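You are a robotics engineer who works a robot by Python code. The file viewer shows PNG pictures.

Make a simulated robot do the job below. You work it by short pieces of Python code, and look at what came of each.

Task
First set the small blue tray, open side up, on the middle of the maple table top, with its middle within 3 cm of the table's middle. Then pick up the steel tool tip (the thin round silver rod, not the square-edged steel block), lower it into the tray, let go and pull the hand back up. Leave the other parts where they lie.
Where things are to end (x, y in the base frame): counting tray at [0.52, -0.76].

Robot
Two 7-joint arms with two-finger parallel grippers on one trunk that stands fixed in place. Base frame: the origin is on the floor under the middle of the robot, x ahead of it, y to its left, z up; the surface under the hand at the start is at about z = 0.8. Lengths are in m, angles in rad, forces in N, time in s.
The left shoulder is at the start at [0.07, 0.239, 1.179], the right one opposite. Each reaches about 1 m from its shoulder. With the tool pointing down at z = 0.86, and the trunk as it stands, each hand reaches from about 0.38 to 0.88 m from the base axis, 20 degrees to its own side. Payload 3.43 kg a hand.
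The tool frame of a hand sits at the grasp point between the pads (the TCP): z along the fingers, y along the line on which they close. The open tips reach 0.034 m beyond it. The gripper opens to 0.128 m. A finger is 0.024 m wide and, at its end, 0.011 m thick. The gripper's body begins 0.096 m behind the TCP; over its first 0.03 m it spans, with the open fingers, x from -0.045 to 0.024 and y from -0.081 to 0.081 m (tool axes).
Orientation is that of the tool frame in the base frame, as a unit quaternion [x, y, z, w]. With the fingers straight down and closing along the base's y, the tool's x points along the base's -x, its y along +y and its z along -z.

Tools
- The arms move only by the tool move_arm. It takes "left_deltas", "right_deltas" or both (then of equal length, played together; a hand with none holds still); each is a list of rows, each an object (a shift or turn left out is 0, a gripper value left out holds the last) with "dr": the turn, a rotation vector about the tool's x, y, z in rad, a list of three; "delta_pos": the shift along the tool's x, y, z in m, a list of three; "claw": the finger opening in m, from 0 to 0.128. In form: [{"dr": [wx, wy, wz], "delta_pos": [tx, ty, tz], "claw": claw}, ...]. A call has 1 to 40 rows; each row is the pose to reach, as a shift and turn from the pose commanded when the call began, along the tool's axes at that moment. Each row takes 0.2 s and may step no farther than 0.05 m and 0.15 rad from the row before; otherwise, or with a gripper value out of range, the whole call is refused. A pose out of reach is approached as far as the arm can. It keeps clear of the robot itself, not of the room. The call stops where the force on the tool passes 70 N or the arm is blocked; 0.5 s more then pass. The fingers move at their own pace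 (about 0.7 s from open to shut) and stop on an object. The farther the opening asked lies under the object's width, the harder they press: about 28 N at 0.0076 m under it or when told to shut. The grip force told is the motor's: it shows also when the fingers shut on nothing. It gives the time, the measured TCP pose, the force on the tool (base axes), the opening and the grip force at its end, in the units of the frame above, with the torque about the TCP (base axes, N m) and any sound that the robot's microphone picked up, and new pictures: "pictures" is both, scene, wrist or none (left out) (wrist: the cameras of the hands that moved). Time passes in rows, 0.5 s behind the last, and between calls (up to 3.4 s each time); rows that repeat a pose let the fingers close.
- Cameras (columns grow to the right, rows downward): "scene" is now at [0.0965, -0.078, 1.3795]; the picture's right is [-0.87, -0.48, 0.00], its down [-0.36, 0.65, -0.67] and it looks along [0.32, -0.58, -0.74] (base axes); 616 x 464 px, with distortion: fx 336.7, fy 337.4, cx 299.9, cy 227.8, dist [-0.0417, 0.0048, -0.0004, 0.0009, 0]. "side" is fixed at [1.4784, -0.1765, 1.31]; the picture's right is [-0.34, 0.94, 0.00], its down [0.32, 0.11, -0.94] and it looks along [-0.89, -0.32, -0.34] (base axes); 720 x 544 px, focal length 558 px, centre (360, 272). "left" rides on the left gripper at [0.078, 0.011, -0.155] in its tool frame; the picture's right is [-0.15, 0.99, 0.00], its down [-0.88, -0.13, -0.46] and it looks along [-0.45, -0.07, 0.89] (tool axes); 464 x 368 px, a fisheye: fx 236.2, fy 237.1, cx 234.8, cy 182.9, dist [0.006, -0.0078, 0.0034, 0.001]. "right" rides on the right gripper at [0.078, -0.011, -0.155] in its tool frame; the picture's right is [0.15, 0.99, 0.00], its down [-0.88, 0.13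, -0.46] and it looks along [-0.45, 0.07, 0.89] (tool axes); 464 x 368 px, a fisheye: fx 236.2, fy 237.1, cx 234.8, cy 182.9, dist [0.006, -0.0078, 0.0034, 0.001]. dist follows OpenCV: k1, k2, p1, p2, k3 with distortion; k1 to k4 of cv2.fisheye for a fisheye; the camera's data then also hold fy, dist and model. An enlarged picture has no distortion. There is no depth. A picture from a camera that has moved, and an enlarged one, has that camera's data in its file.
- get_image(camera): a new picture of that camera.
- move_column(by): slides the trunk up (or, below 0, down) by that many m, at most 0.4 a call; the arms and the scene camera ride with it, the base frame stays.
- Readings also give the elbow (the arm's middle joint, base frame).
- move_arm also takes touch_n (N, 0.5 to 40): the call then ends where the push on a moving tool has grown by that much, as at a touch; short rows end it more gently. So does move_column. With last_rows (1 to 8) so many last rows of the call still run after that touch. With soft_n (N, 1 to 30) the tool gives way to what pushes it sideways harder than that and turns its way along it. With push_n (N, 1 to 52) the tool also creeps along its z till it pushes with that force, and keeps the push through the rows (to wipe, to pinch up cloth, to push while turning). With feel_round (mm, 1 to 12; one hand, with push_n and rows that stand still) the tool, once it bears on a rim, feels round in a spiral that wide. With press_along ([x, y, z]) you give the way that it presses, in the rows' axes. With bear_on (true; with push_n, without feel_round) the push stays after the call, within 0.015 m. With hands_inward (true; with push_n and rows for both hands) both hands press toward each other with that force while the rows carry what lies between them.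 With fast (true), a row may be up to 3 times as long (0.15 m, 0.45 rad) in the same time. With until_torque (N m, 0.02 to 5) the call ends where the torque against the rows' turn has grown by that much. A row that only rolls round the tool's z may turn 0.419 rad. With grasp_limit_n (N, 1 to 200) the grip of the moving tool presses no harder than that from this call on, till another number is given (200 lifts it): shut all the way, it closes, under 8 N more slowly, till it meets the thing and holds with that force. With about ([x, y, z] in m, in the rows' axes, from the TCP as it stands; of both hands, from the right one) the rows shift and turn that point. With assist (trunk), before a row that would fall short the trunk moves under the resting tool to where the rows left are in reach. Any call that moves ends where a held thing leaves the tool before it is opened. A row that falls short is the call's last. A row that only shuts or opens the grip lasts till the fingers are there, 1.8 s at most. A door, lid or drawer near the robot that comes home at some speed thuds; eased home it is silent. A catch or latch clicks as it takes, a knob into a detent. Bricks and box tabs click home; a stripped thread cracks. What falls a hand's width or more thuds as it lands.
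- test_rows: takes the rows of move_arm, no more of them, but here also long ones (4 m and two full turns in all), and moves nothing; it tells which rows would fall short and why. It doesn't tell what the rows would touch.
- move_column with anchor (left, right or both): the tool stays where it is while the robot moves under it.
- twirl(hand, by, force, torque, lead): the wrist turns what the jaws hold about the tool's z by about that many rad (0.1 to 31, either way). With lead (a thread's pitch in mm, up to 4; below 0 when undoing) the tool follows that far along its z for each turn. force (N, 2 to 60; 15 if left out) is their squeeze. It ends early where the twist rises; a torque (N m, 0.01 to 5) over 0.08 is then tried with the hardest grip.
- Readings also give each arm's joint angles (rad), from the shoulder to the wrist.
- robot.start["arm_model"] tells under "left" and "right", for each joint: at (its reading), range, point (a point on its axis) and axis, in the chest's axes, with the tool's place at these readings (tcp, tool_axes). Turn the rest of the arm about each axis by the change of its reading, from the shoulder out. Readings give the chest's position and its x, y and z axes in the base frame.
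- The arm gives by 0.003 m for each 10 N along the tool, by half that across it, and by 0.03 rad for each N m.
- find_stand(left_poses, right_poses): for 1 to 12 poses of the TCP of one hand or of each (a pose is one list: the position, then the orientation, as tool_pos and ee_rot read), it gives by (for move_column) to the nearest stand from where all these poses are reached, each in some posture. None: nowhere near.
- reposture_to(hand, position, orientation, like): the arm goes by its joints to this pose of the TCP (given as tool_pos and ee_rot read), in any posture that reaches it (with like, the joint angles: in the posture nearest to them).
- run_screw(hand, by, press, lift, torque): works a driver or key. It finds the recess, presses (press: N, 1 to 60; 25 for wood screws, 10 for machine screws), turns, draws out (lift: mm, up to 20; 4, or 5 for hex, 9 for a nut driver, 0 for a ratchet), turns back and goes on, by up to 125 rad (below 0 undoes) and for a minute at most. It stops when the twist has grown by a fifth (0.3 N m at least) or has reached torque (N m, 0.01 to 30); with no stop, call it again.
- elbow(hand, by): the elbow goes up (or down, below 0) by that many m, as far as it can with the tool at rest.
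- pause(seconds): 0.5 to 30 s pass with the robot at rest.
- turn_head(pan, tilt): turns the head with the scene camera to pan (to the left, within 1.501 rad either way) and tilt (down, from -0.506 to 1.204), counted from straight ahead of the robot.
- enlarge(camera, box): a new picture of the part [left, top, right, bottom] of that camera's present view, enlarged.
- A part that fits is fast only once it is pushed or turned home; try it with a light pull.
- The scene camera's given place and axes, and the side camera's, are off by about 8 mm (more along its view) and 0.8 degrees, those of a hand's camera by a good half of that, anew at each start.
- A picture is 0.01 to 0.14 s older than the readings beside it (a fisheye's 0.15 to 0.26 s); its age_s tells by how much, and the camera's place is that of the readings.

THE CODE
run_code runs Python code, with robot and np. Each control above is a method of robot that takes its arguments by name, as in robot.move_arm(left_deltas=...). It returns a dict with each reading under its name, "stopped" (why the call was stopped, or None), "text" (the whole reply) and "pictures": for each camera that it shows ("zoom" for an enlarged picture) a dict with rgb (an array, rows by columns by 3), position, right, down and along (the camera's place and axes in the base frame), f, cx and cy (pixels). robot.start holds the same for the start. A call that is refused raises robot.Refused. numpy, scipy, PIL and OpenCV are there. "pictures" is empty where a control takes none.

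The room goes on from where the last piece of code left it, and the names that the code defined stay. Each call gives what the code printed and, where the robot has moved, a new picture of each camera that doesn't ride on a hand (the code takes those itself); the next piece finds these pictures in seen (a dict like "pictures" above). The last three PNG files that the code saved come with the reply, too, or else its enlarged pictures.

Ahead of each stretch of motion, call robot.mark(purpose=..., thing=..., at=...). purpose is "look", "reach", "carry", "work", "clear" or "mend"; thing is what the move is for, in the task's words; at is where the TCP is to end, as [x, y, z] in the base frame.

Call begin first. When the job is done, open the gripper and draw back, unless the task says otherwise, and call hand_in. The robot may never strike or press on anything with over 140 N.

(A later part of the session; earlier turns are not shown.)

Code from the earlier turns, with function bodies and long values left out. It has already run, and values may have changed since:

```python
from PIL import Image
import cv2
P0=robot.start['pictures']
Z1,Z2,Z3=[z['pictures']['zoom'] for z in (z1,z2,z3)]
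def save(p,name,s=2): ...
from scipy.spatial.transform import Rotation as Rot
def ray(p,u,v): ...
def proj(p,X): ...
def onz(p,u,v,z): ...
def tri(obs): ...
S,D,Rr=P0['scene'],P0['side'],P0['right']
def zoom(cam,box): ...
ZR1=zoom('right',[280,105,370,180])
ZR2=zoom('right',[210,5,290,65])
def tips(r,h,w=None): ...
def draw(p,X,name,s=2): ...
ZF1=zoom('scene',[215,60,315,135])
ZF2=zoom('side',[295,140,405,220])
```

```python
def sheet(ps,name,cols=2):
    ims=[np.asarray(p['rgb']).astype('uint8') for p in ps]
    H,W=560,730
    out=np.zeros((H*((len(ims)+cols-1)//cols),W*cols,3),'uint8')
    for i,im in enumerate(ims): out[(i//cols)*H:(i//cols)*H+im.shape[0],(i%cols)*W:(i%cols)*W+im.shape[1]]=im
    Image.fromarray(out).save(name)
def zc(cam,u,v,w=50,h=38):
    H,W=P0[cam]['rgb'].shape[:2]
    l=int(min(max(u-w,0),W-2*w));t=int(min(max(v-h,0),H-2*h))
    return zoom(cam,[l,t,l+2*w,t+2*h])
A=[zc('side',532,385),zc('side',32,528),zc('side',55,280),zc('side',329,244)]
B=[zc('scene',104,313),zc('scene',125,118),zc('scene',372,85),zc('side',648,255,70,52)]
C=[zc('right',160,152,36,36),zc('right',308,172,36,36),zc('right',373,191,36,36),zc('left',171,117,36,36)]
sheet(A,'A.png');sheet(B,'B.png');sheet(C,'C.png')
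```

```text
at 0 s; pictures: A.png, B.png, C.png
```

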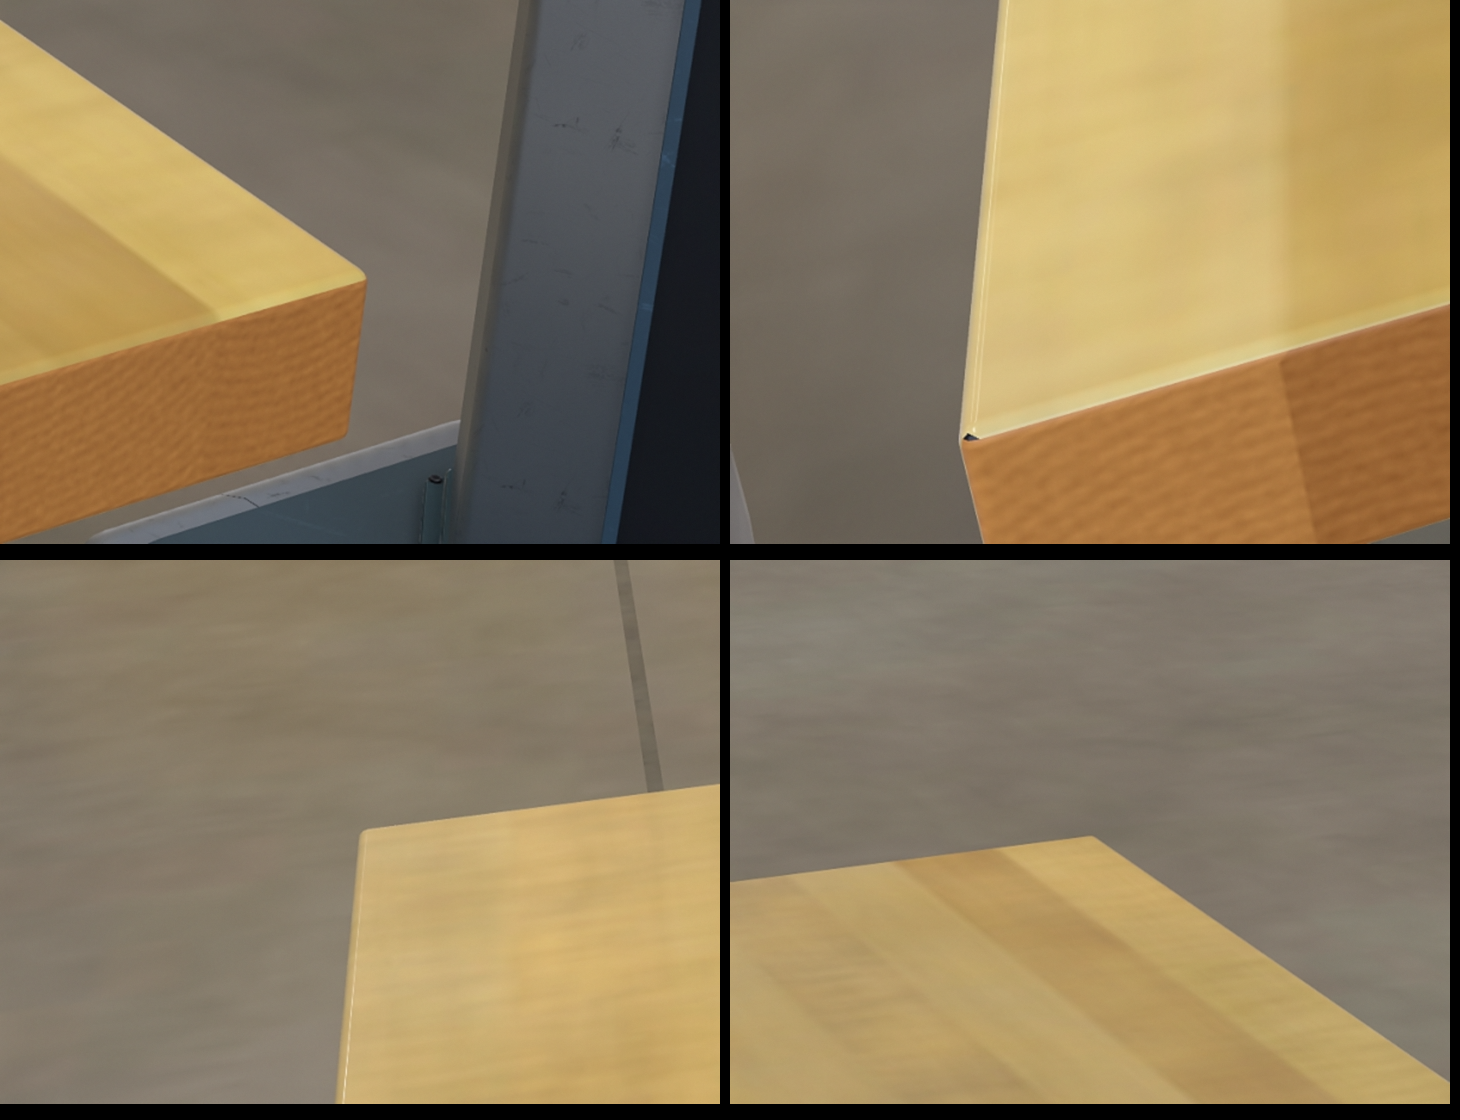

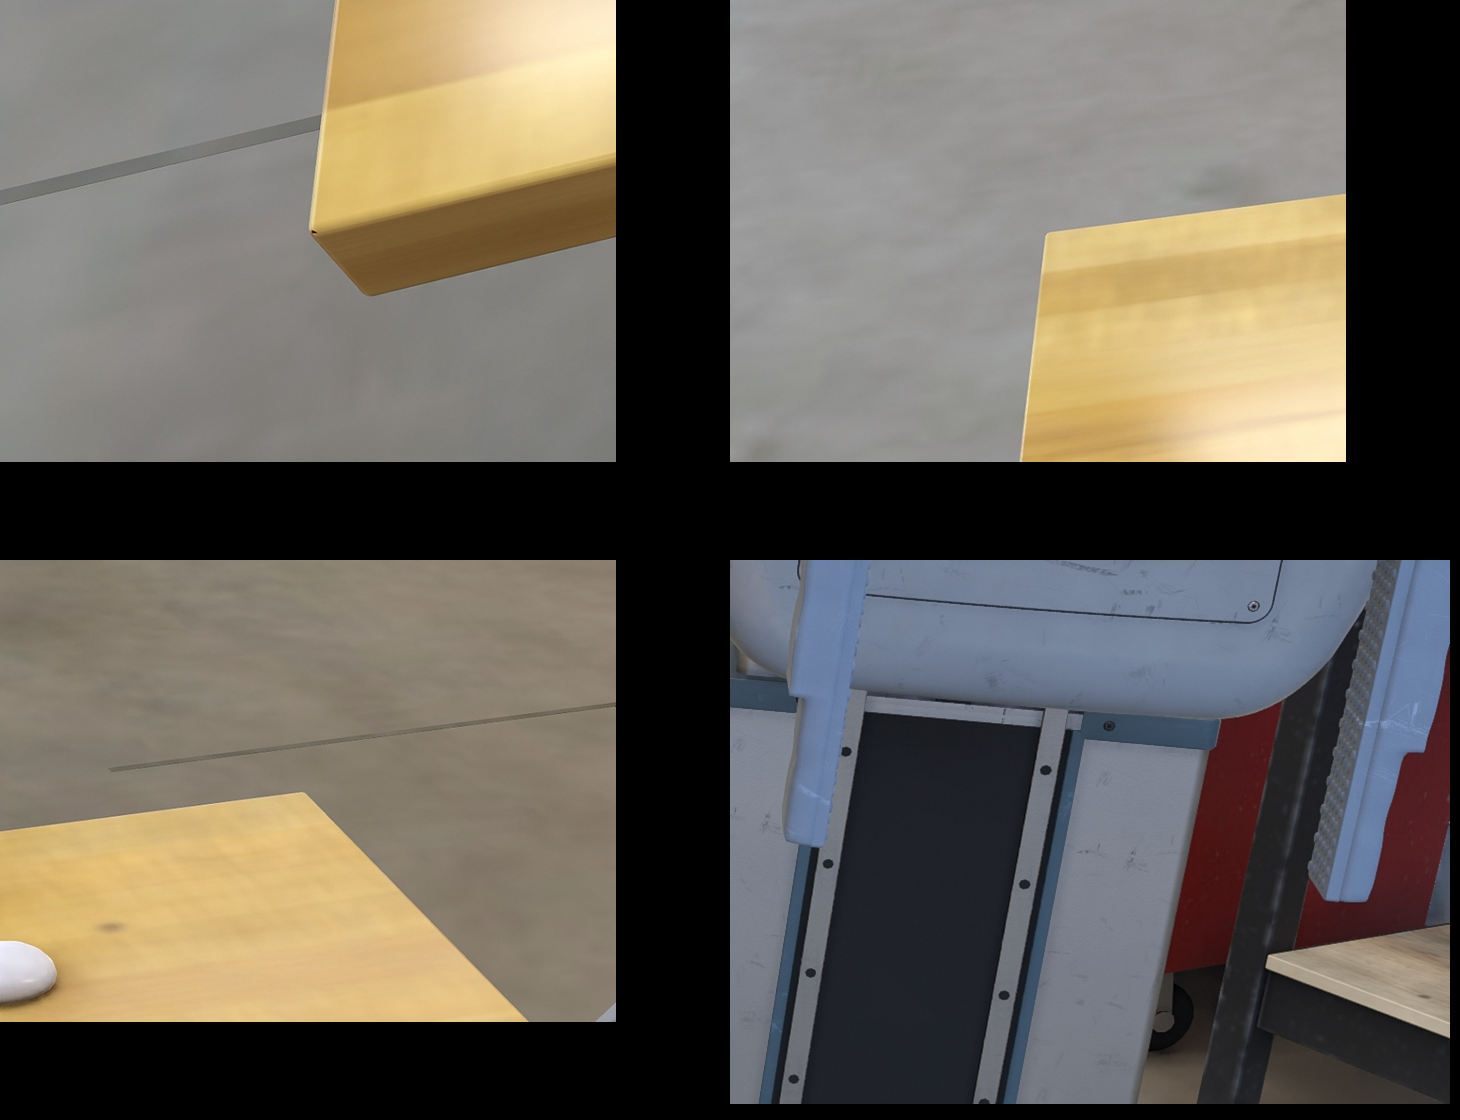

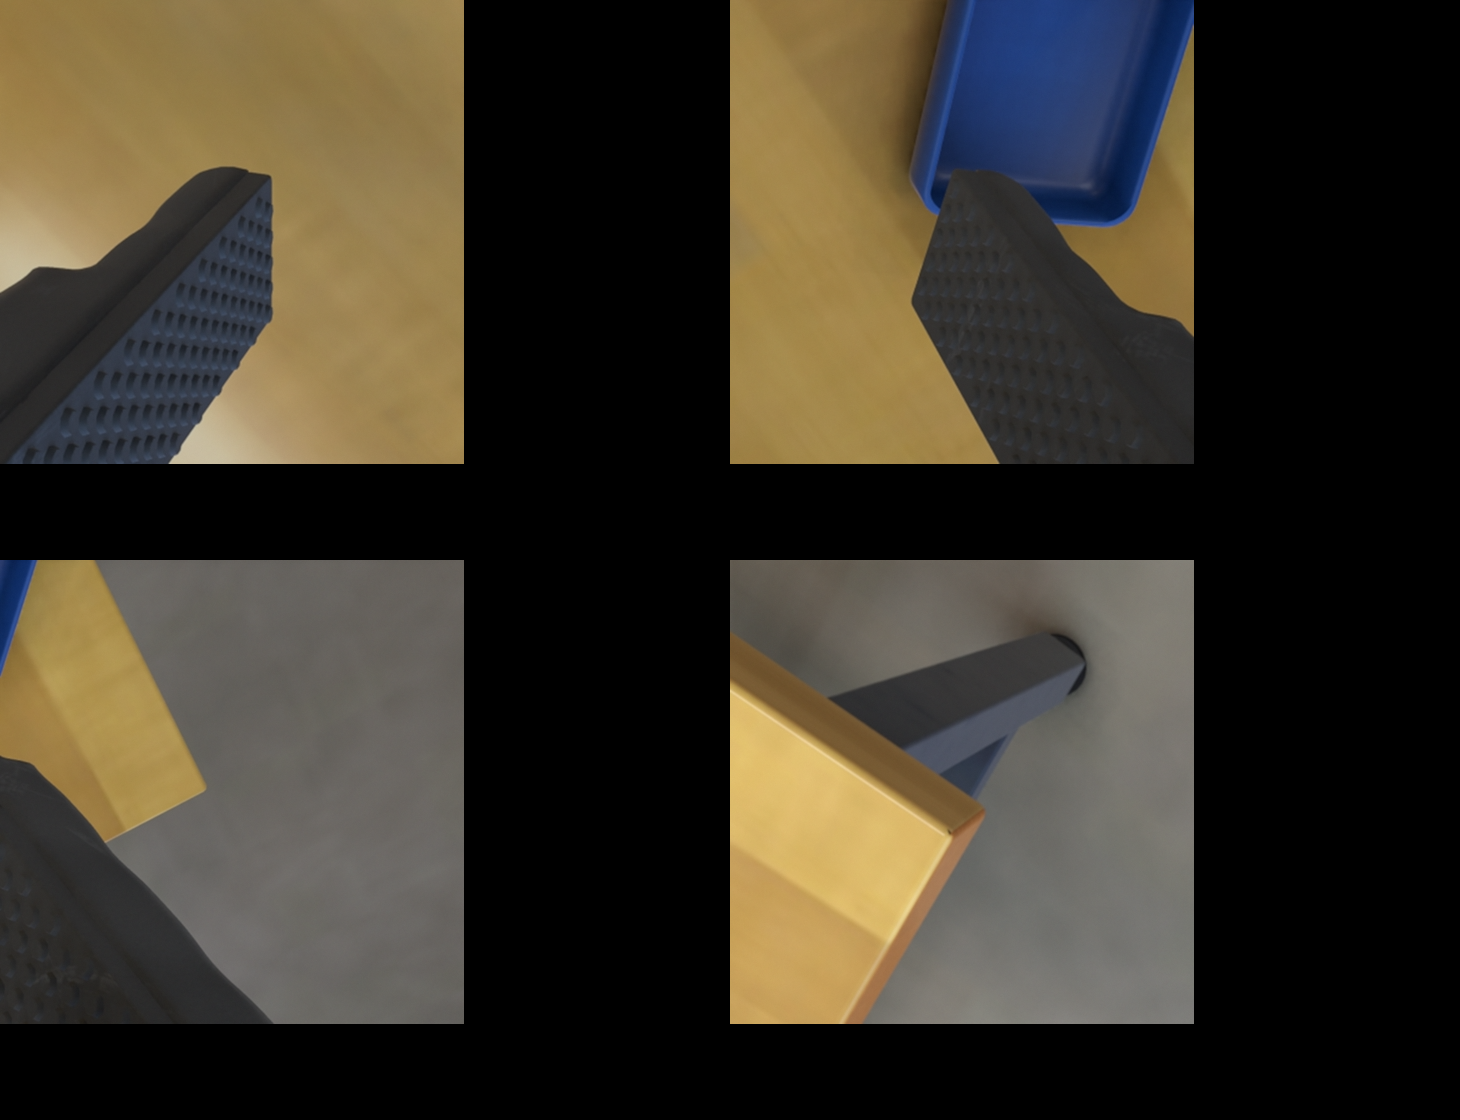

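```python
from scipy.optimize import least_squares
def corr(p,e):
    M=np.array([p['right'],p['down'],p['along']]).T
    M2=M@Rot.from_rotvec(e[3:]).as_matrix()
    q=dict(p); q['position']=np.array(p['position'])+M@e[:3]; q['right'],q['down'],q['along']=M2.T
    return q
TR=tips(robot.start,'right');TL=tips(robot.start,'left')
# (cam,pic,u,v,point,sigma m)
OBS=[('scene',ZF1,780/2,317/2,TR[0]),('scene',ZF1,904/2,349/2,TR[1]),('scene',ZF1,446/2,713/2,TR[5]),
('side',ZF2,289/2,637/2,TR[0]),('side',ZF2,348/2,611/2,TR[1]),('side',ZF2,1091/2,700/2,TR[4]),
('side',B[3],825-730,847-560,TL[0]),('side',B[3],1325-730,901-560,TL[4]),('side',B[3],1309-730,877-560,TL[5]),
('right',C[0],271,176,TR[1]),('right',C[0],270,318,TR[0]),('right',C[1],954-730,171,TR[5]),('right',C[1],912-730,302,TR[4]),
('side',A[0],366,276,'c0'),('side',A[1],965-730,436,'c1'),('side',A[2],361,829-560,'c2'),('side',A[3],1093-730,835-560,'c3'),
('scene',B[0],311,232,'c0'),('scene',B[1],1046-730,233,'c1'),('scene',B[2],304,792-560,'c2'),
('right',C[2],207,789-560,'c0'),('left',C[3],951-730,833-560,'c0'),
('scene',Z3,225,304,'tip'),('scene',Z3,387,159,'end'),('right',ZR2,632/2,577/2,'tip'),('right',ZR2,240/2,386/2,'end'),
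('side',D,385.5,296.5,'tip'),('side',D,358,289.5,'end'),
('scene',B[2],111,927-560,'k1'),('right',Rr,85/3,367/3,'k1'),('side',D,235/2,593/2,'k1'),
('scene',S,340/2,329/2,'k2'),('right',Rr,624/3,723/3,'k2'),('side',D,518/2,808/2,'k2'),('left',P0['left'],121/2,453/2,'k2'),
]
cams=['scene','side','right','left']
def unpack(x):
    E={c:x[6*i:6*i+6] for i,c in enumerate(cams)}
    cx,cy,z,a,L,W=x[24:30]; u=np.array([np.cos(a),np.sin(a),0]);v=np.array([-np.sin(a),np.cos(a),0]);c=np.array([cx,cy,z])
    pts={'c0':c+u*L/2+v*W/2,'c1':c+u*L/2-v*W/2,'c2':c-u*L/2-v*W/2,'c3':c-u*L/2+v*W/2,
     'tip':np.r_[x[30:32],z+.004],'end':np.r_[x[32:34],z+.004],'k1':np.r_[x[34:36],z],'k2':np.r_[x[36:38],z]}
    return E,pts
def res(x):
    E,pts=unpack(x);r=[]
    for c,p,u,v,X in OBS:
        X=pts[X] if isinstance(X,str) else X
        o,d=ray(corr(p,E[c]),u,v); r+=list(np.cross(X-o,d)/(0.0005+0.0008*np.linalg.norm(X-o)))
    for c in cams:
        s=1 if c in('scene','side') else .55
        r+=list(E[c][:3]/(np.array([.006,.006,.01])*s))+list(E[c][3:]/(.01*s))
    r+=[(x[24]-.52)/.006,(x[25]+.76)/.006]
    return np.array(r)
x0=np.r_[np.zeros(24),.52,-.76,.8,np.pi/4,.9,.75,.285,-.526,.268,-.6,.5,-1.1,.8,-.6]
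sol=least_squares(res,x0);E,pts=unpack(sol.x)
print(sol.cost,sol.x[24:30]);print({k:v.round(4) for k,v in E.items()});print({k:v.round(4) for k,v in pts.items()})
print(np.sqrt(np.diag(np.linalg.inv(sol.jac.T@sol.jac)))[24:].round(4))
print(np.linalg.norm(sol.fun[:3*len(OBS)].reshape(-1,3),axis=1).round(1))
def rrect(cx,cy,a,L,W,r,z,n=8):
    out=[]
    for k,(sx,sy) in enumerate([(1,1),(-1,1),(-1,-1),(1,-1)]):
        for t in np.linspace(0,np.pi/2,n)+k*np.pi/2: out.append([sx*(L/2-r)+r*np.cos(t),sy*(W/2-r)+r*np.sin(t)])
    o=np.array(out)@np.array([[np.cos(a),np.sin(a)],[-np.sin(a),np.cos(a)]])+[cx,cy]
    return np.c_[o,np.full(len(o),z)]
def bluepts(p):
    im=np.asarray(p['rgb']).astype(int);m=((im[...,2]-im[...,0])>35).astype('uint8')
    m=cv2.morphologyEx(m,cv2.MORPH_OPEN,np.ones((3,3),'uint8'))
    cs,_=cv2.findContours(m,cv2.RETR_EXTERNAL,cv2.CHAIN_APPROX_NONE);return max(cs,key=cv2.contourArea)[:,0].astype(float)+.5
ang=np.linspace(0,2*np.pi,72,endpoint=False);DIR=np.c_[np.cos(ang),np.sin(ang)].T
def traymodel(t,z): return np.r_[rrect(*t[:6],z+t[6]),rrect(*t[:6],z+.003),rrect(*t[:3],t[3]-.005,t[4]-.005,max(t[5]-.002,.001),z)]
zt=sol.x[26]
views=[corr(Z1,E['scene']),corr(Z2,E['side']),corr(ZR1,E['right'])]
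sup=[(bluepts(p)@DIR).max(0) for p in views]
ft=least_squares(lambda t:np.concatenate([(proj(p,traymodel(t,zt))@DIR).max(0)-s for p,s in zip(views,sup)]),[.475,-.365,.08,.11,.08,.01,.025],loss='soft_l1',x_scale=[1,1,10,1,1,1,1])
print(ft.x.round(4),np.std(ft.fun))
for p,n in zip(views,'abc'): draw(p,traymodel(ft.x,zt),n+'.png',1)
```

```text
15.065700249152885 [ 0.5208099  -0.76135402  0.79799337  0.78580152  0.90766139  0.75668437]
{'scene': array([-0.0007, -0.0046,  0.0028,  0.0095,  0.0086,  0.0019]), 'side': array([-0.0006, -0.0017,  0.0108, -0.0024,  0.0096, -0.0078]), 'right': array([-0.0022, -0.0009,  0.0011, -0.0116, -0.0011, -0.0041]), 'left': array([ 0.    , -0.0047, -0.0018,  0.0065,  0.0001,  0.0033])}
{'c0': array([ 0.574 , -0.1729,  0.798 ]), 'c1': array([ 1.1092, -0.7077,  0.798 ]), 'c2': array([ 0.4677, -1.3498,  0.798 ]), 'c3': array([-0.0676, -0.815 ,  0.798 ]), 'tip': array([ 0.2872, -0.5249,  0.802 ]), 'end': array([ 0.2699, -0.5993,  0.802 ]), 'k1': array([ 0.5036, -1.1216,  0.798 ]), 'k2': array([ 0.789 , -0.5862,  0.798 ])}
[0.0013 0.0015 0.0009 0.0026 0.0028 0.0018 0.0012 0.001  0.0012 0.001
 0.0017 0.0023 0.0015 0.0013]
[0.7 0.2 0.7 0.3 0.5 1.1 0.8 0.1 0.5 1.1 0.9 1.  1.2 0.8 0.4 0.2 0.2 0.3
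 0.2 0.6 1.  0.3 0.1 0.8 0.2 1.  0.3 1.1 0.3 0.2 0.2 0.9 0.6 0.6 0.1]
[ 0.476  -0.3648  0.0636  0.104   0.0774  0.01    0.0278] 3.801704578375855
at 0 s; pictures: a.png, b.png, c.png
```

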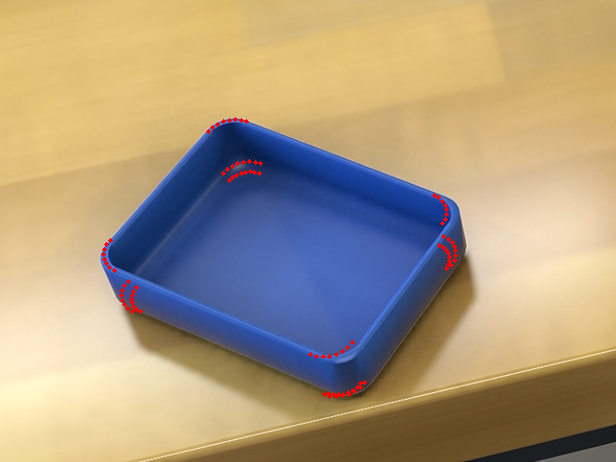

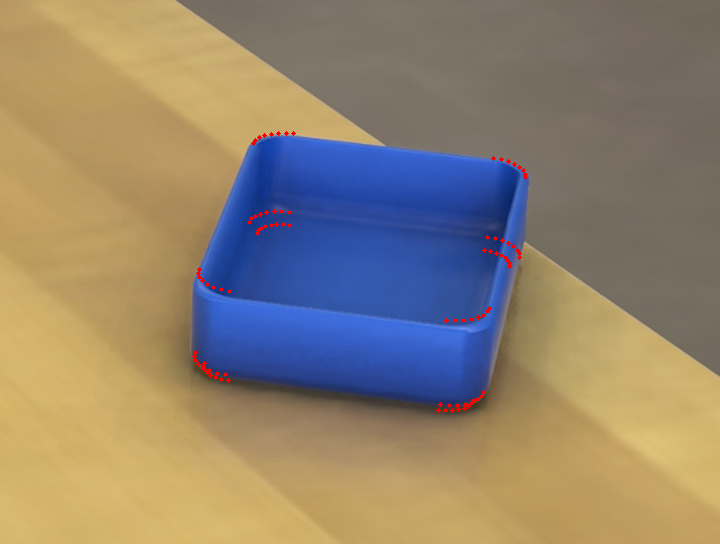

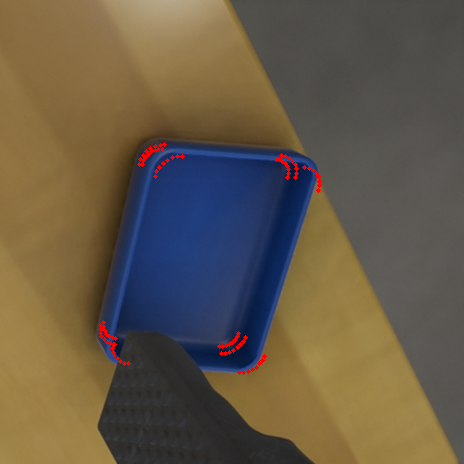

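```python
R0=Rot.from_quat([0,1,0,0])
def ori(yaw): return Rot.from_euler('z',yaw)*R0
cur=robot.start
def rows_from(poses,r=None):
    r=r or cur
    p0=np.array(r['right_tool_pos']);Rc=Rot.from_quat(r['right_ee_rot']);out=[]
    for p,R,c in poses:
        d={'delta_pos':[float(a) for a in Rc.inv().apply(np.array(p)-p0)],'dr':[float(a) for a in (Rc.inv()*R).as_rotvec()]}
        if c is not None: d['claw']=float(c)
        out.append(d)
    return out
from scipy.special import comb
def path(ctrl,yaw,claw=None,step=.04,r=None,turn=(0.05,.8),n=None):
    r=r or cur
    P=np.array([r['right_tool_pos']]+list(ctrl),float);k=len(P)-1
    t=np.linspace(0,1,400)[:,None];Bz=sum(comb(k,i)*t**i*(1-t)**(k-i)*P[i] for i in range(k+1))
    s=np.r_[0,np.cumsum(np.linalg.norm(np.diff(Bz,axis=0),axis=1))]
    Rc=Rot.from_quat(r['right_ee_rot']);rv=(Rc.inv()*ori(yaw)).as_rotvec()
    n=n or int(np.ceil(max(1.5*s[-1]/step,1.5*np.linalg.norm(rv)/.14/(turn[1]-turn[0]),3)))
    sm=lambda x:(lambda y:y*y*(3-2*y))(np.clip(x,0,1))
    out=[]
    for i in range(1,n+1):
        f=sm(i/n);g=sm((i/n-turn[0])/(turn[1]-turn[0]))
        p=np.array([np.interp(f*s[-1],s,Bz[:,j]) for j in range(3)])
        out.append((p,Rc*Rot.from_rotvec(rv*g),claw if (claw is not None and i>=n*.35) else None))
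    return out
def fake(p,yaw): return {'right_tool_pos':p,'right_ee_rot':ori(yaw).as_quat()}
G=np.array([.475,-.365,.838]);gy=.075
p1=path([[.47,-.38,1.07],[*G[:2],1.0],[*G[:2],.95],G],gy,claw=.108)
for p,_,c in p1: print(p.round(3),c)
print(robot.test_rows(right_deltas=rows_from(p1))['text'])
ry=np.arctan2(*(pts['tip']-pts['end'])[[1,0]]);print(ry)
for y in (ry,ry-np.pi):
    seq=[(G,ori(gy),None),([.49,-.55,.92],ori(gy),None),([.52,-.76,.838],ori(gy),None),([.52,-.76,.92],ori(gy),None),([.278,-.562,.9],ori(y),None),([.278,-.562,.833],ori(y),None),([.35,-.62,.93],ori(y/2),None),([.52,-.76,.84],ori(gy),None),([.52,-.76,1.0],ori(gy),None)]
    print(robot.test_rows(right_deltas=rows_from(seq))['text'])
```

```text
[ 0.434 -0.561  1.119] None
[ 0.436 -0.547  1.115] None
[ 0.44  -0.527  1.108] None
[ 0.446 -0.501  1.099] None
[ 0.452 -0.471  1.086] None
[ 0.458 -0.44   1.068] 0.108
[ 0.465 -0.41   1.044] 0.108
[ 0.47  -0.386  1.013] 0.108
[ 0.473 -0.373  0.977] 0.108
[ 0.474 -0.367  0.94 ] 0.108
[ 0.475 -0.365  0.907] 0.108
[ 0.475 -0.365  0.879] 0.108
[ 0.475 -0.365  0.857] 0.108
[ 0.475 -0.365  0.843] 0.108
[ 0.475 -0.365  0.838] 0.108
every row is in reach
1.3434668447176303
every row is in reach
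every row is in reach
at 0 s; pictures: scene, side
```

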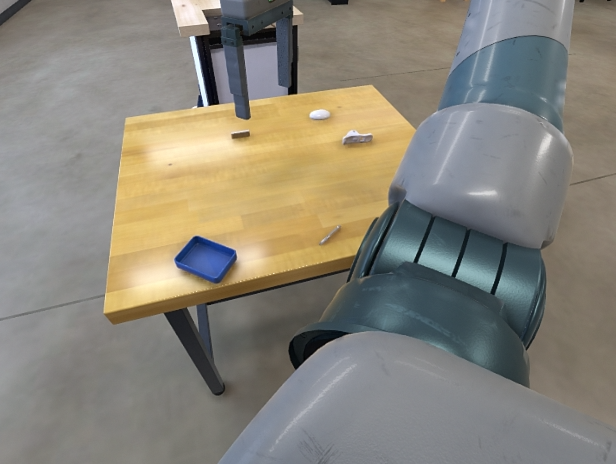

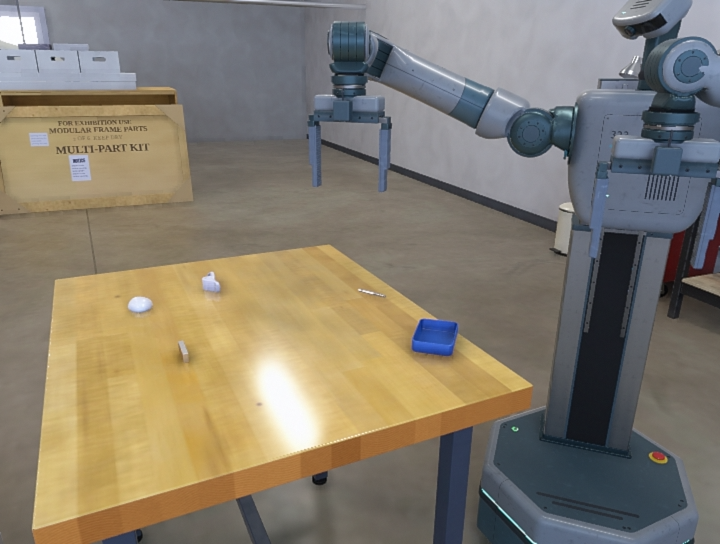

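```python
G=np.array([.475,-.365,.839])
p1=path([[.47,-.38,1.07],[*G[:2],1.0],[*G[:2],.95],G],gy,claw=.108)
robot.mark(purpose='reach',thing='small blue tray',at=G.tolist())
cur=robot.move_arm(right_deltas=rows_from(p1),pictures='wrist');print(cur['text'])
W1=cur['pictures']['right'];r1=cur
draw(corr(W1,E['right']),np.r_[traymodel([.475,-.365,.075,.107,.079,.01,.027],zt),tips(cur,'right')],'a.png',2)
```

```text
t: 4.3
left_tool_pos: [0.5902, -0.0414, 1.0812]
left_ee_rot: [0.0, 1.0, 0.001, 0.001]
left_force: [0.0, 0.2, -0.7]
left_moment: [0.0, -0.04, 0.02]
left_grip_width: 0.128
left_gripper_force: 0.0
left_joint angles: [1.707, 0.159, -1.379, 1.522, -1.447, 1.789, -1.754]
left_elbow: [0.4927, 0.2775, 1.2433]
right_tool_pos: [0.4743, -0.3637, 0.8418]
right_ee_rot: [-0.036, 0.999, 0.001, -0.001]
right_force: [-0.2, 0.1, -0.1]
right_moment: [-0.02, 0.0, -0.03]
right_grip_width: 0.1078
right_gripper_force: 0.1
right_joint angles: [-0.939, 2.335, 0.323, 2.15, 1.562, -0.719, 0.998]
right_elbow: [0.3344, -0.5418, 1.3328]
right joints allow a turn about the tool's z of: [1.92, -3.84]
trunk travel left (down, up): [-0.659, 0.281]
chest position: [0.0045, -0.0023, 1.1792]
chest axes: [[1.0, 0.0, -0.0042], [0.0, 1.0, 0.0015], [0.0042, -0.0015, 1.0]]
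head pan, tilt: [-1.065, 0.836]
at 4 s; pictures: scene, side, a.png
```

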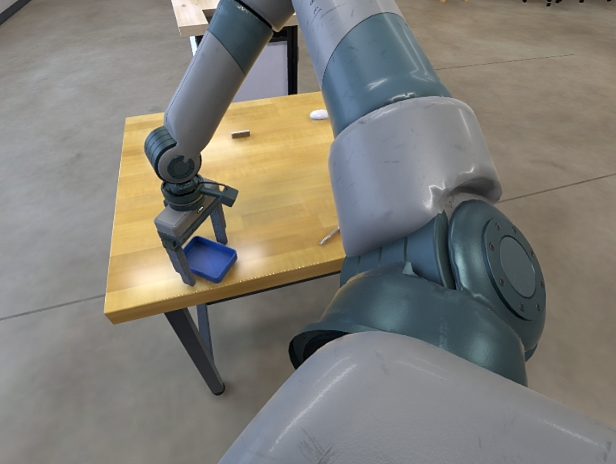

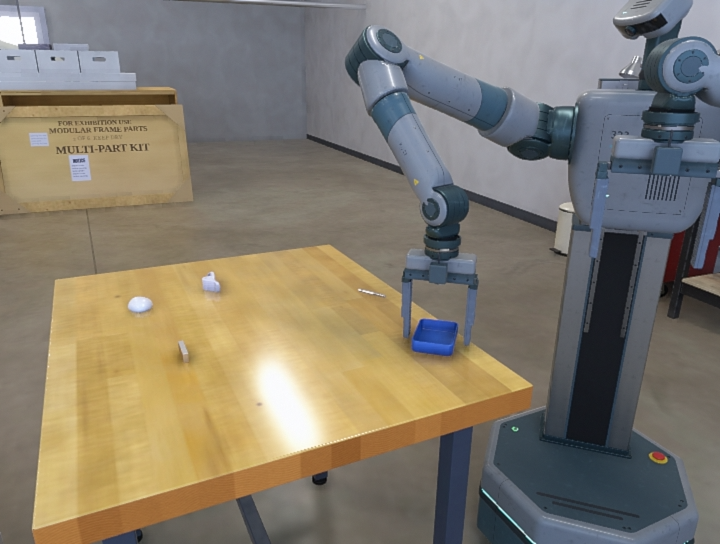

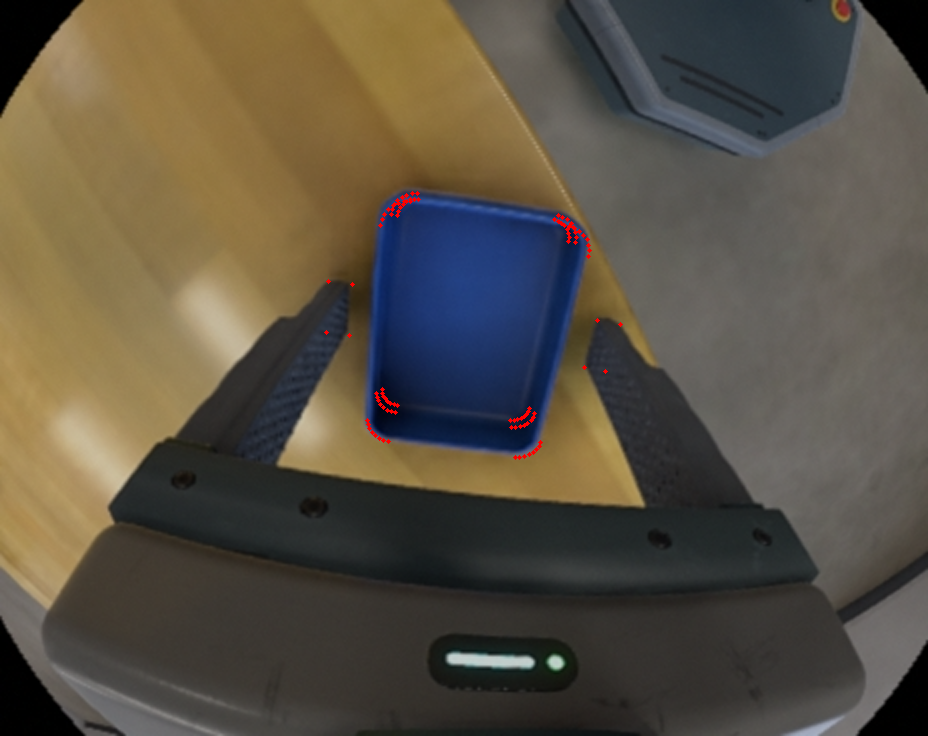

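```python
cur=robot.move_arm(right_deltas=[{'claw':0.0}],grasp_limit_n=15,pictures='wrist');print(cur['text'])
r2=cur;W2=cur['pictures']['right']
draw(corr(W2,E['right']),np.r_[traymodel([.475,-.365,.075,.107,.079,.01,.027],zt),tips(cur,'right')],'a.png',2)
```

```text
t: 6.0
left_tool_pos: [0.5902, -0.0413, 1.0812]
left_ee_rot: [0.0, 1.0, 0.001, 0.001]
left_force: [-0.4, 1.2, 1.0]
left_mean force: [-0.13, -0.01, 0.06]
left_moment: [0.02, -0.01, 0.02]
left_grip_width: 0.128
left_gripper_force: 0.1
left_joint angles: [1.707, 0.159, -1.379, 1.522, -1.447, 1.789, -1.754]
left_elbow: [0.4927, 0.2775, 1.2433]
right_tool_pos: [0.4744, -0.3638, 0.8416]
right_ee_rot: [-0.036, 0.999, 0.001, -0.001]
right_force: [0.9, -0.5, 0.0]
right_mean force: [-0.1, -0.04, 0.18]
right_moment: [-0.03, -0.02, 0.05]
right_grip_width: 0.079
right_gripper_force: 13.5
right_joint angles: [-0.941, 2.335, 0.323, 2.149, 1.564, -0.719, 0.997]
right_elbow: [0.3342, -0.5415, 1.3329]
right joints allow a turn about the tool's z of: [1.92, -3.84]
trunk travel left (down, up): [-0.659, 0.281]
chest position: [0.0044, -0.0022, 1.1792]
chest axes: [[1.0, 0.0, -0.0042], [0.0, 1.0, 0.0014], [0.0042, -0.0014, 1.0]]
head pan, tilt: [-1.065, 0.836]
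at 6 s; pictures: scene, side, a.png
```

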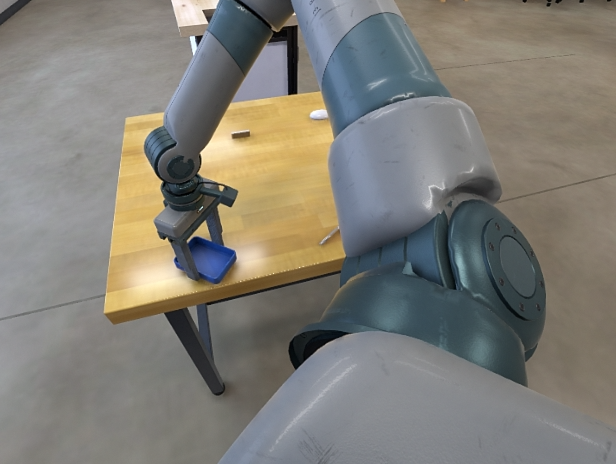

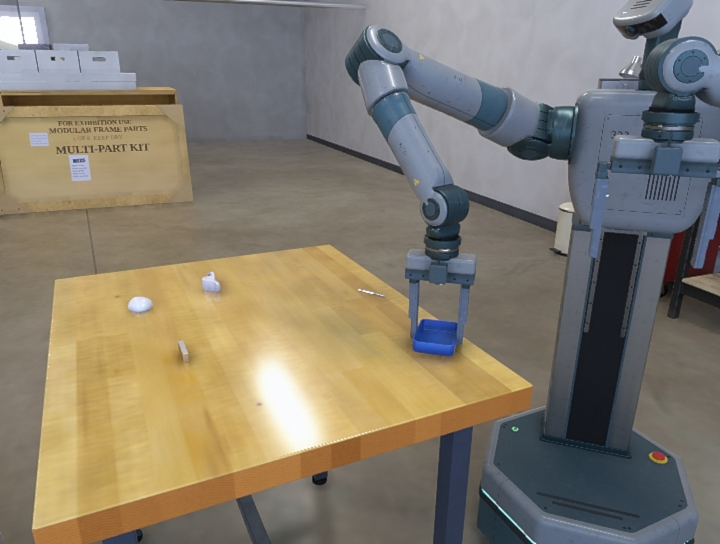

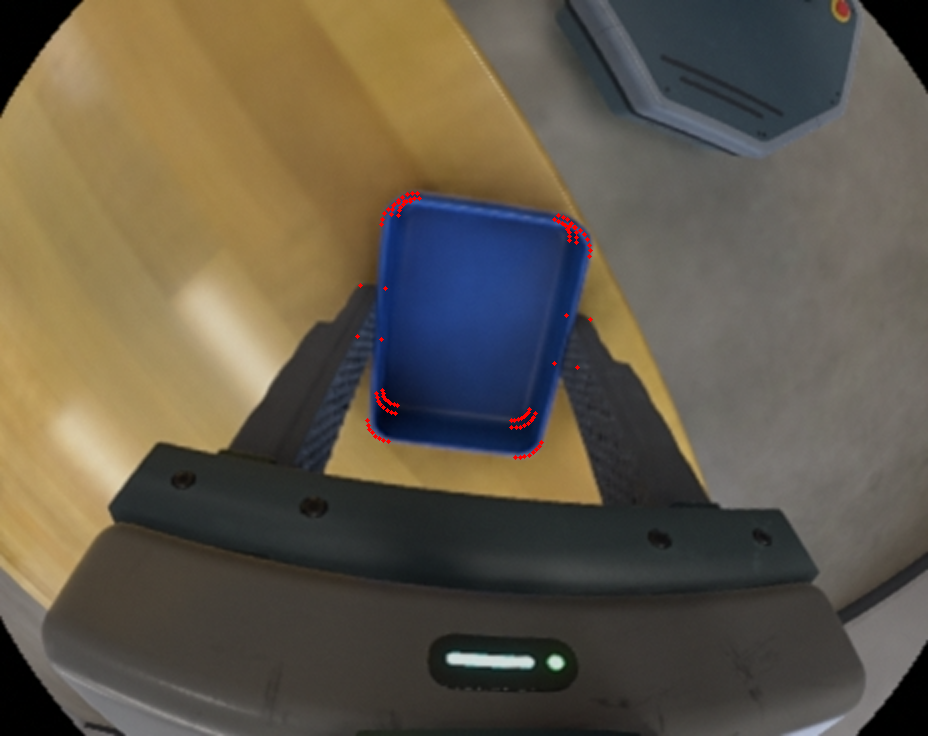

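```python
def brief(r): print(r['stopped'],{k[6:]:r[k] for k in r if k.startswith('right_')})
T=np.array([.52,-.76,.8416]);p=np.array(cur['right_tool_pos'])
p2=path([p+[0,0,.07],p+[0,0,.09],T+[0,0,.09],T+[0,0,.07],T+[0,0,.009]],gy)
robot.mark(purpose='carry',thing='small blue tray',at=T.tolist())
cur=robot.move_arm(right_deltas=rows_from(p2));brief(cur)
if cur['stopped'] is None and cur['right_grip_width']>.07:
    p=np.array(cur['right_tool_pos']);q=T-[0,0,.003]
    cur=robot.move_arm(right_deltas=rows_from([(p+(q-p)*f,ori(gy),None) for f in (.3,.55,.75,.9,1)]),touch_n=2.5,pictures='wrist');brief(cur)
    draw(corr(cur['pictures']['right'],E['right']),np.r_[traymodel([.52,-.76,.075,.107,.079,.01,.027],zt),tips(cur,'right')],'a.png',2)
```

```text
None {'tool_pos': [0.5202, -0.7598, 0.8486], 'ee_rot': [-0.037, 0.999, -0.001, 0.001], 'force': [-0.4, 0.2, -0.6], 'moment': [0.01, 0.01, 0.04], 'grip_width': 0.079, 'gripper_force': 13.3, 'joint angles': [-1.063, 1.972, 0.379, 1.093, 2.131, -1.056, -0.417], 'elbow': [0.2408, -0.6293, 1.2399]}
stopped in row 5 (right hand): the force on the tool changed by as much as was asked; the commanded pose now lies on the row's line, as far along as the tool got {'tool_pos': [0.52, -0.7599, 0.8417], 'ee_rot': [-0.041, 0.999, 0.0, 0.0], 'force': [0.4, 0.5, 0.6], 'moment': [-0.03, 0.0, -0.02], 'grip_width': 0.079, 'gripper_force': 13.0, 'joint angles': [-1.093, 1.974, 0.389, 1.087, 2.142, -1.042, -0.431], 'elbow': [0.2443, -0.629, 1.234]}
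at 12 s; pictures: scene, side, a.png
```

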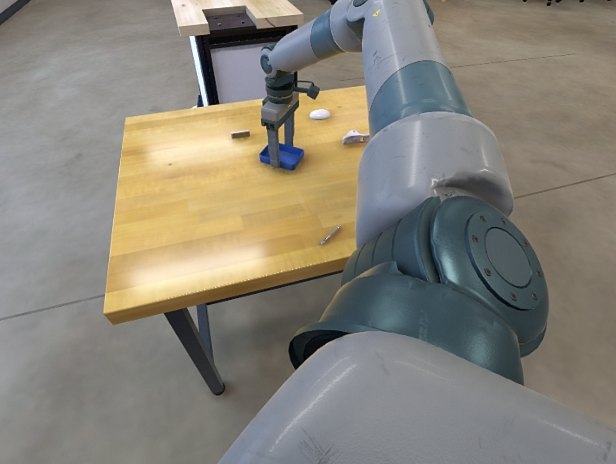

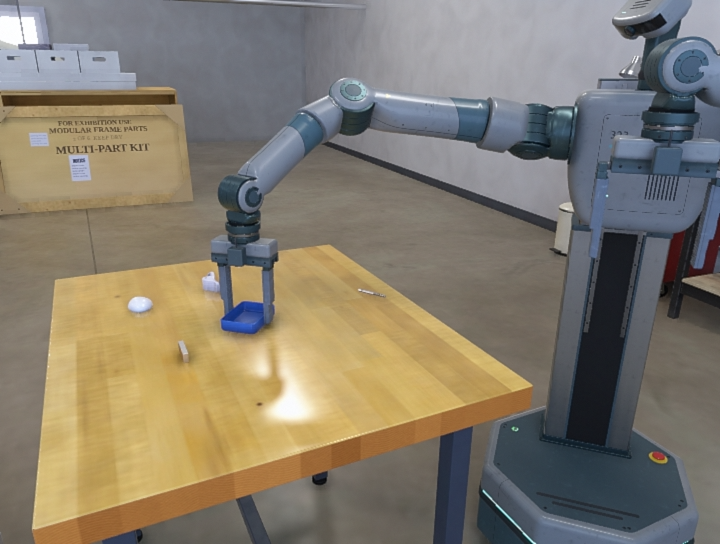

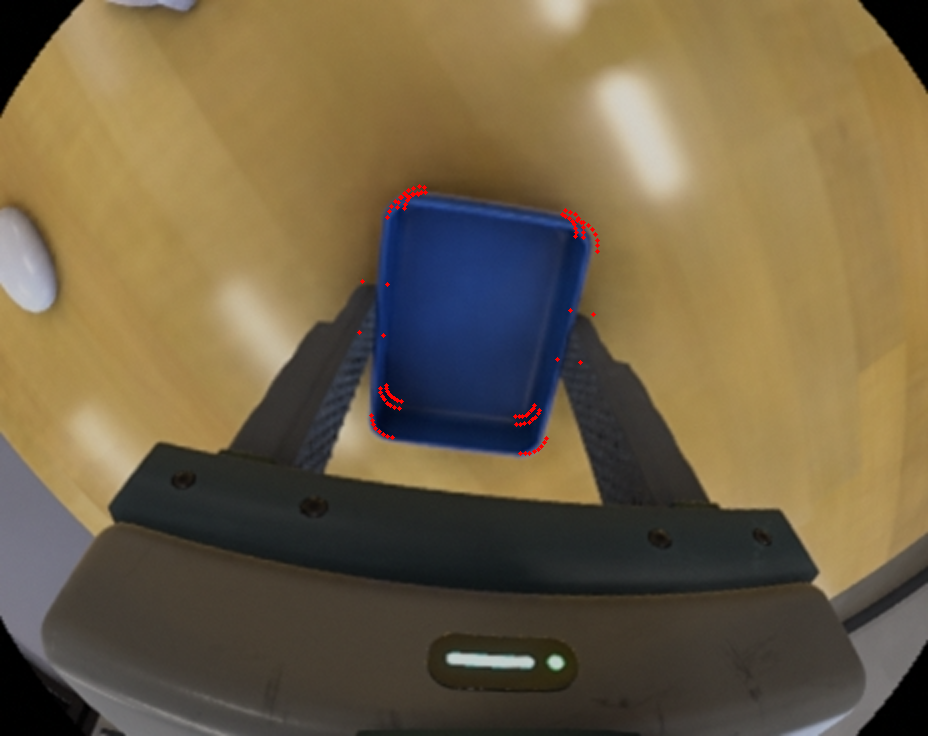

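```python
p=np.array(cur['right_tool_pos'])
robot.mark(purpose='clear',thing='small blue tray',at=(p+[0,0,.045]).tolist())
cur=robot.move_arm(right_deltas=[{'claw':.102}]+[{'delta_pos':[0,0,-d]} for d in (.006,.025,.045)]);brief(cur)
RC=(pts['tip']*.46+pts['end']*.54);print(RC)
H=np.array([RC[0],RC[1],.862]);p=np.array(cur['right_tool_pos'])
p3=path([p+[-.02,.015,.04],H+[0,0,.09],H+[0,0,.05],H],ry,claw=.034,turn=(0,.92))
print(len(p3),robot.test_rows(right_deltas=rows_from(p3))['text'])
robot.mark(purpose='reach',thing='steel tool tip',at=[float(RC[0]),float(RC[1]),.833])
cur=robot.move_arm(right_deltas=rows_from(p3),pictures='wrist');brief(cur)
r3=cur;W3=cur['pictures']['right']
draw(corr(W3,E['right']),np.r_[[pts['tip'],pts['end']],tips(cur,'right')],'a.png',2)
Z4=zoom('right',[170,75,310,215]);draw(corr(Z4,E['right']),np.r_[[pts['tip'],pts['end']],tips(cur,'right')],'b.png',2)
```

```text
None {'tool_pos': [0.5211, -0.7606, 0.886], 'ee_rot': [-0.041, 0.999, 0.001, 0.0], 'force': [-0.1, 0.3, -0.1], 'moment': [0.05, -0.01, 0.02], 'grip_width': 0.1023, 'gripper_force': 0.0, 'joint angles': [-0.958, 1.96, 0.361, 1.112, 2.093, -1.133, -0.408], 'elbow': [0.2303, -0.6343, 1.2525]}
[ 0.27787125 -0.56507163  0.80199337]
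15 every row is in reach
None {'tool_pos': [0.2777, -0.5625, 0.8621], 'ee_rot': [-0.623, 0.782, 0.0, 0.0], 'force': [0.3, -0.7, 0.5], 'moment': [0.05, -0.02, -0.01], 'grip_width': 0.0373, 'gripper_force': 0.2, 'joint angles': [-0.817, 1.065, 0.885, 2.278, 1.307, -1.785, -1.049], 'elbow': [-0.0488, -0.6249, 1.0321]}
at 18 s; pictures: scene, side, a.png, b.png
```

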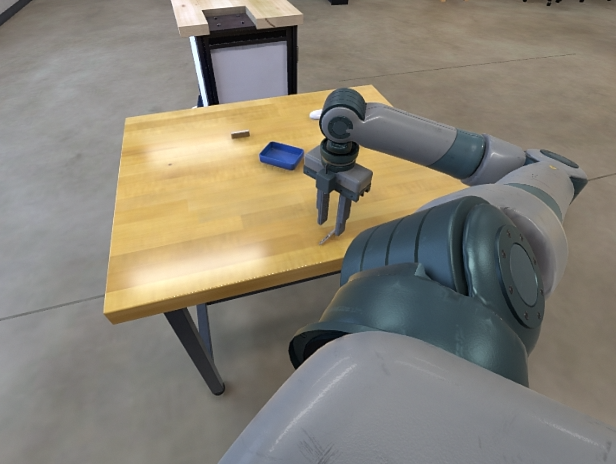

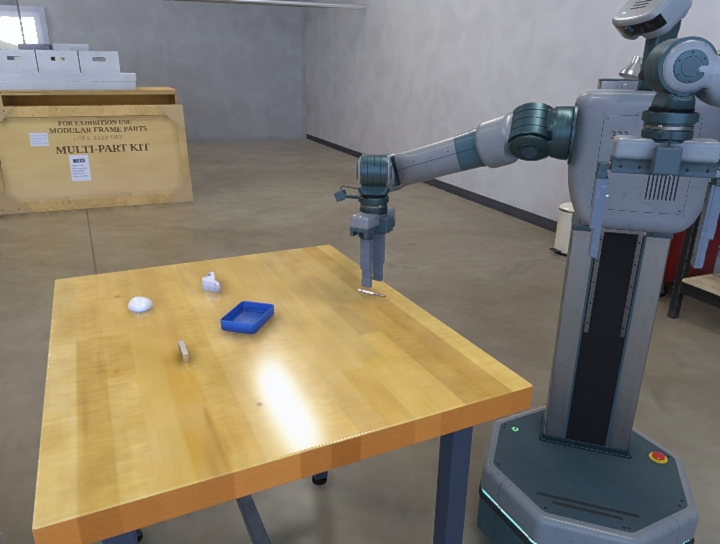

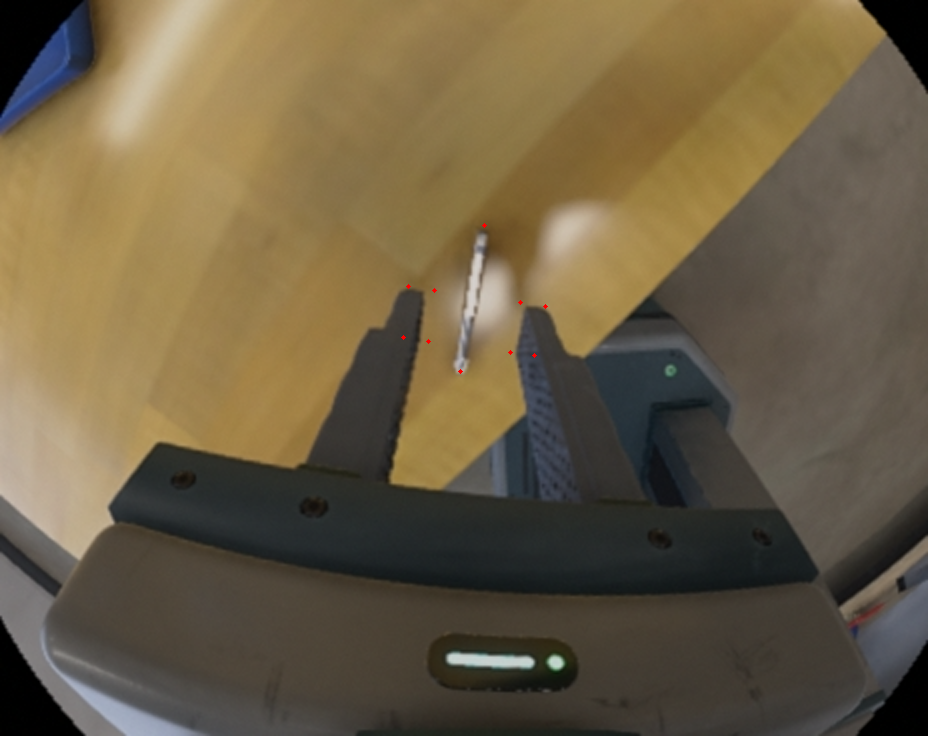

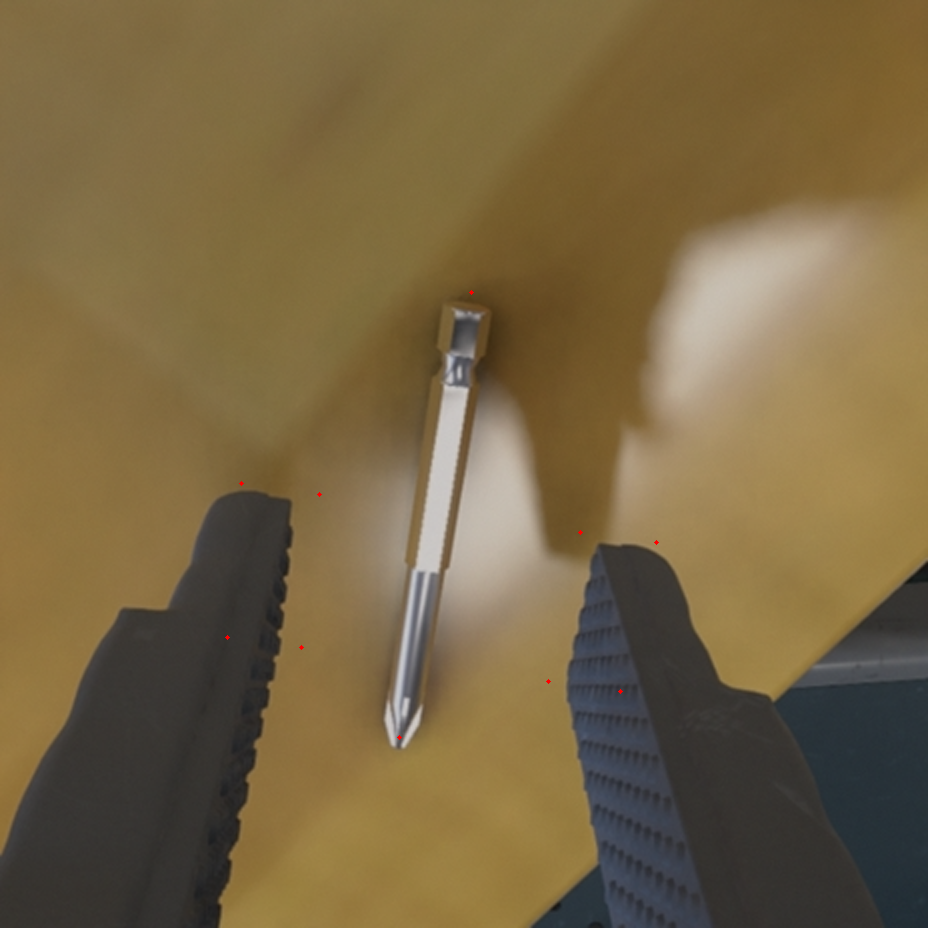

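```python
g=robot.get_image(camera='right');print({k:v for k,v in g.items() if k not in('pictures','text')})
Z5=zoom('side',[330,250,416,315]);Z6=zoom('scene',[295,200,365,253]);Z4=zoom('right',[170,75,310,215])
X=np.r_[[pts['tip'],pts['end']],tips(cur,'right',.034)]
draw(corr(Z5,E['side']),X,'a.png',2);draw(corr(Z6,E['scene']),X,'b.png',2);draw(corr(Z4,E['right']),X,'c.png',2)
print(proj(corr(Z5,E['side']),X)*2,proj(corr(Z6,E['scene']),X)*2,Z5['f'],Z6['f'],Z4['f'])
```

```text
{'stopped': None, 'taken': ''}
[[932.32130083 780.40678743]
 [478.92794072 669.34934023]
 [715.45498524 605.53592996]
 [571.1547816  571.42916252]
 [675.04664448 629.25396587]
 [530.15529329 594.70636322]
 [837.02547505 534.17904699]
 [694.5335228  501.38166094]
 [875.31586424 511.70416164]
 [733.40269893 479.31393152]] [[423.57521834 773.88893662]
 [785.08094375 447.41332746]
 [468.33908684 458.26887008]
 [584.59107676 357.24176305]
 [401.94644558 416.38578387]
 [518.51454813 316.66511351]
 [679.11550169 591.23491253]
 [794.27368023 486.00484567]
 [749.16871571 635.42723184]
 [863.93298226 528.78162502]] 4670.1 2936.3 705.1
at 18 s; pictures: a.png, b.png, c.png
```

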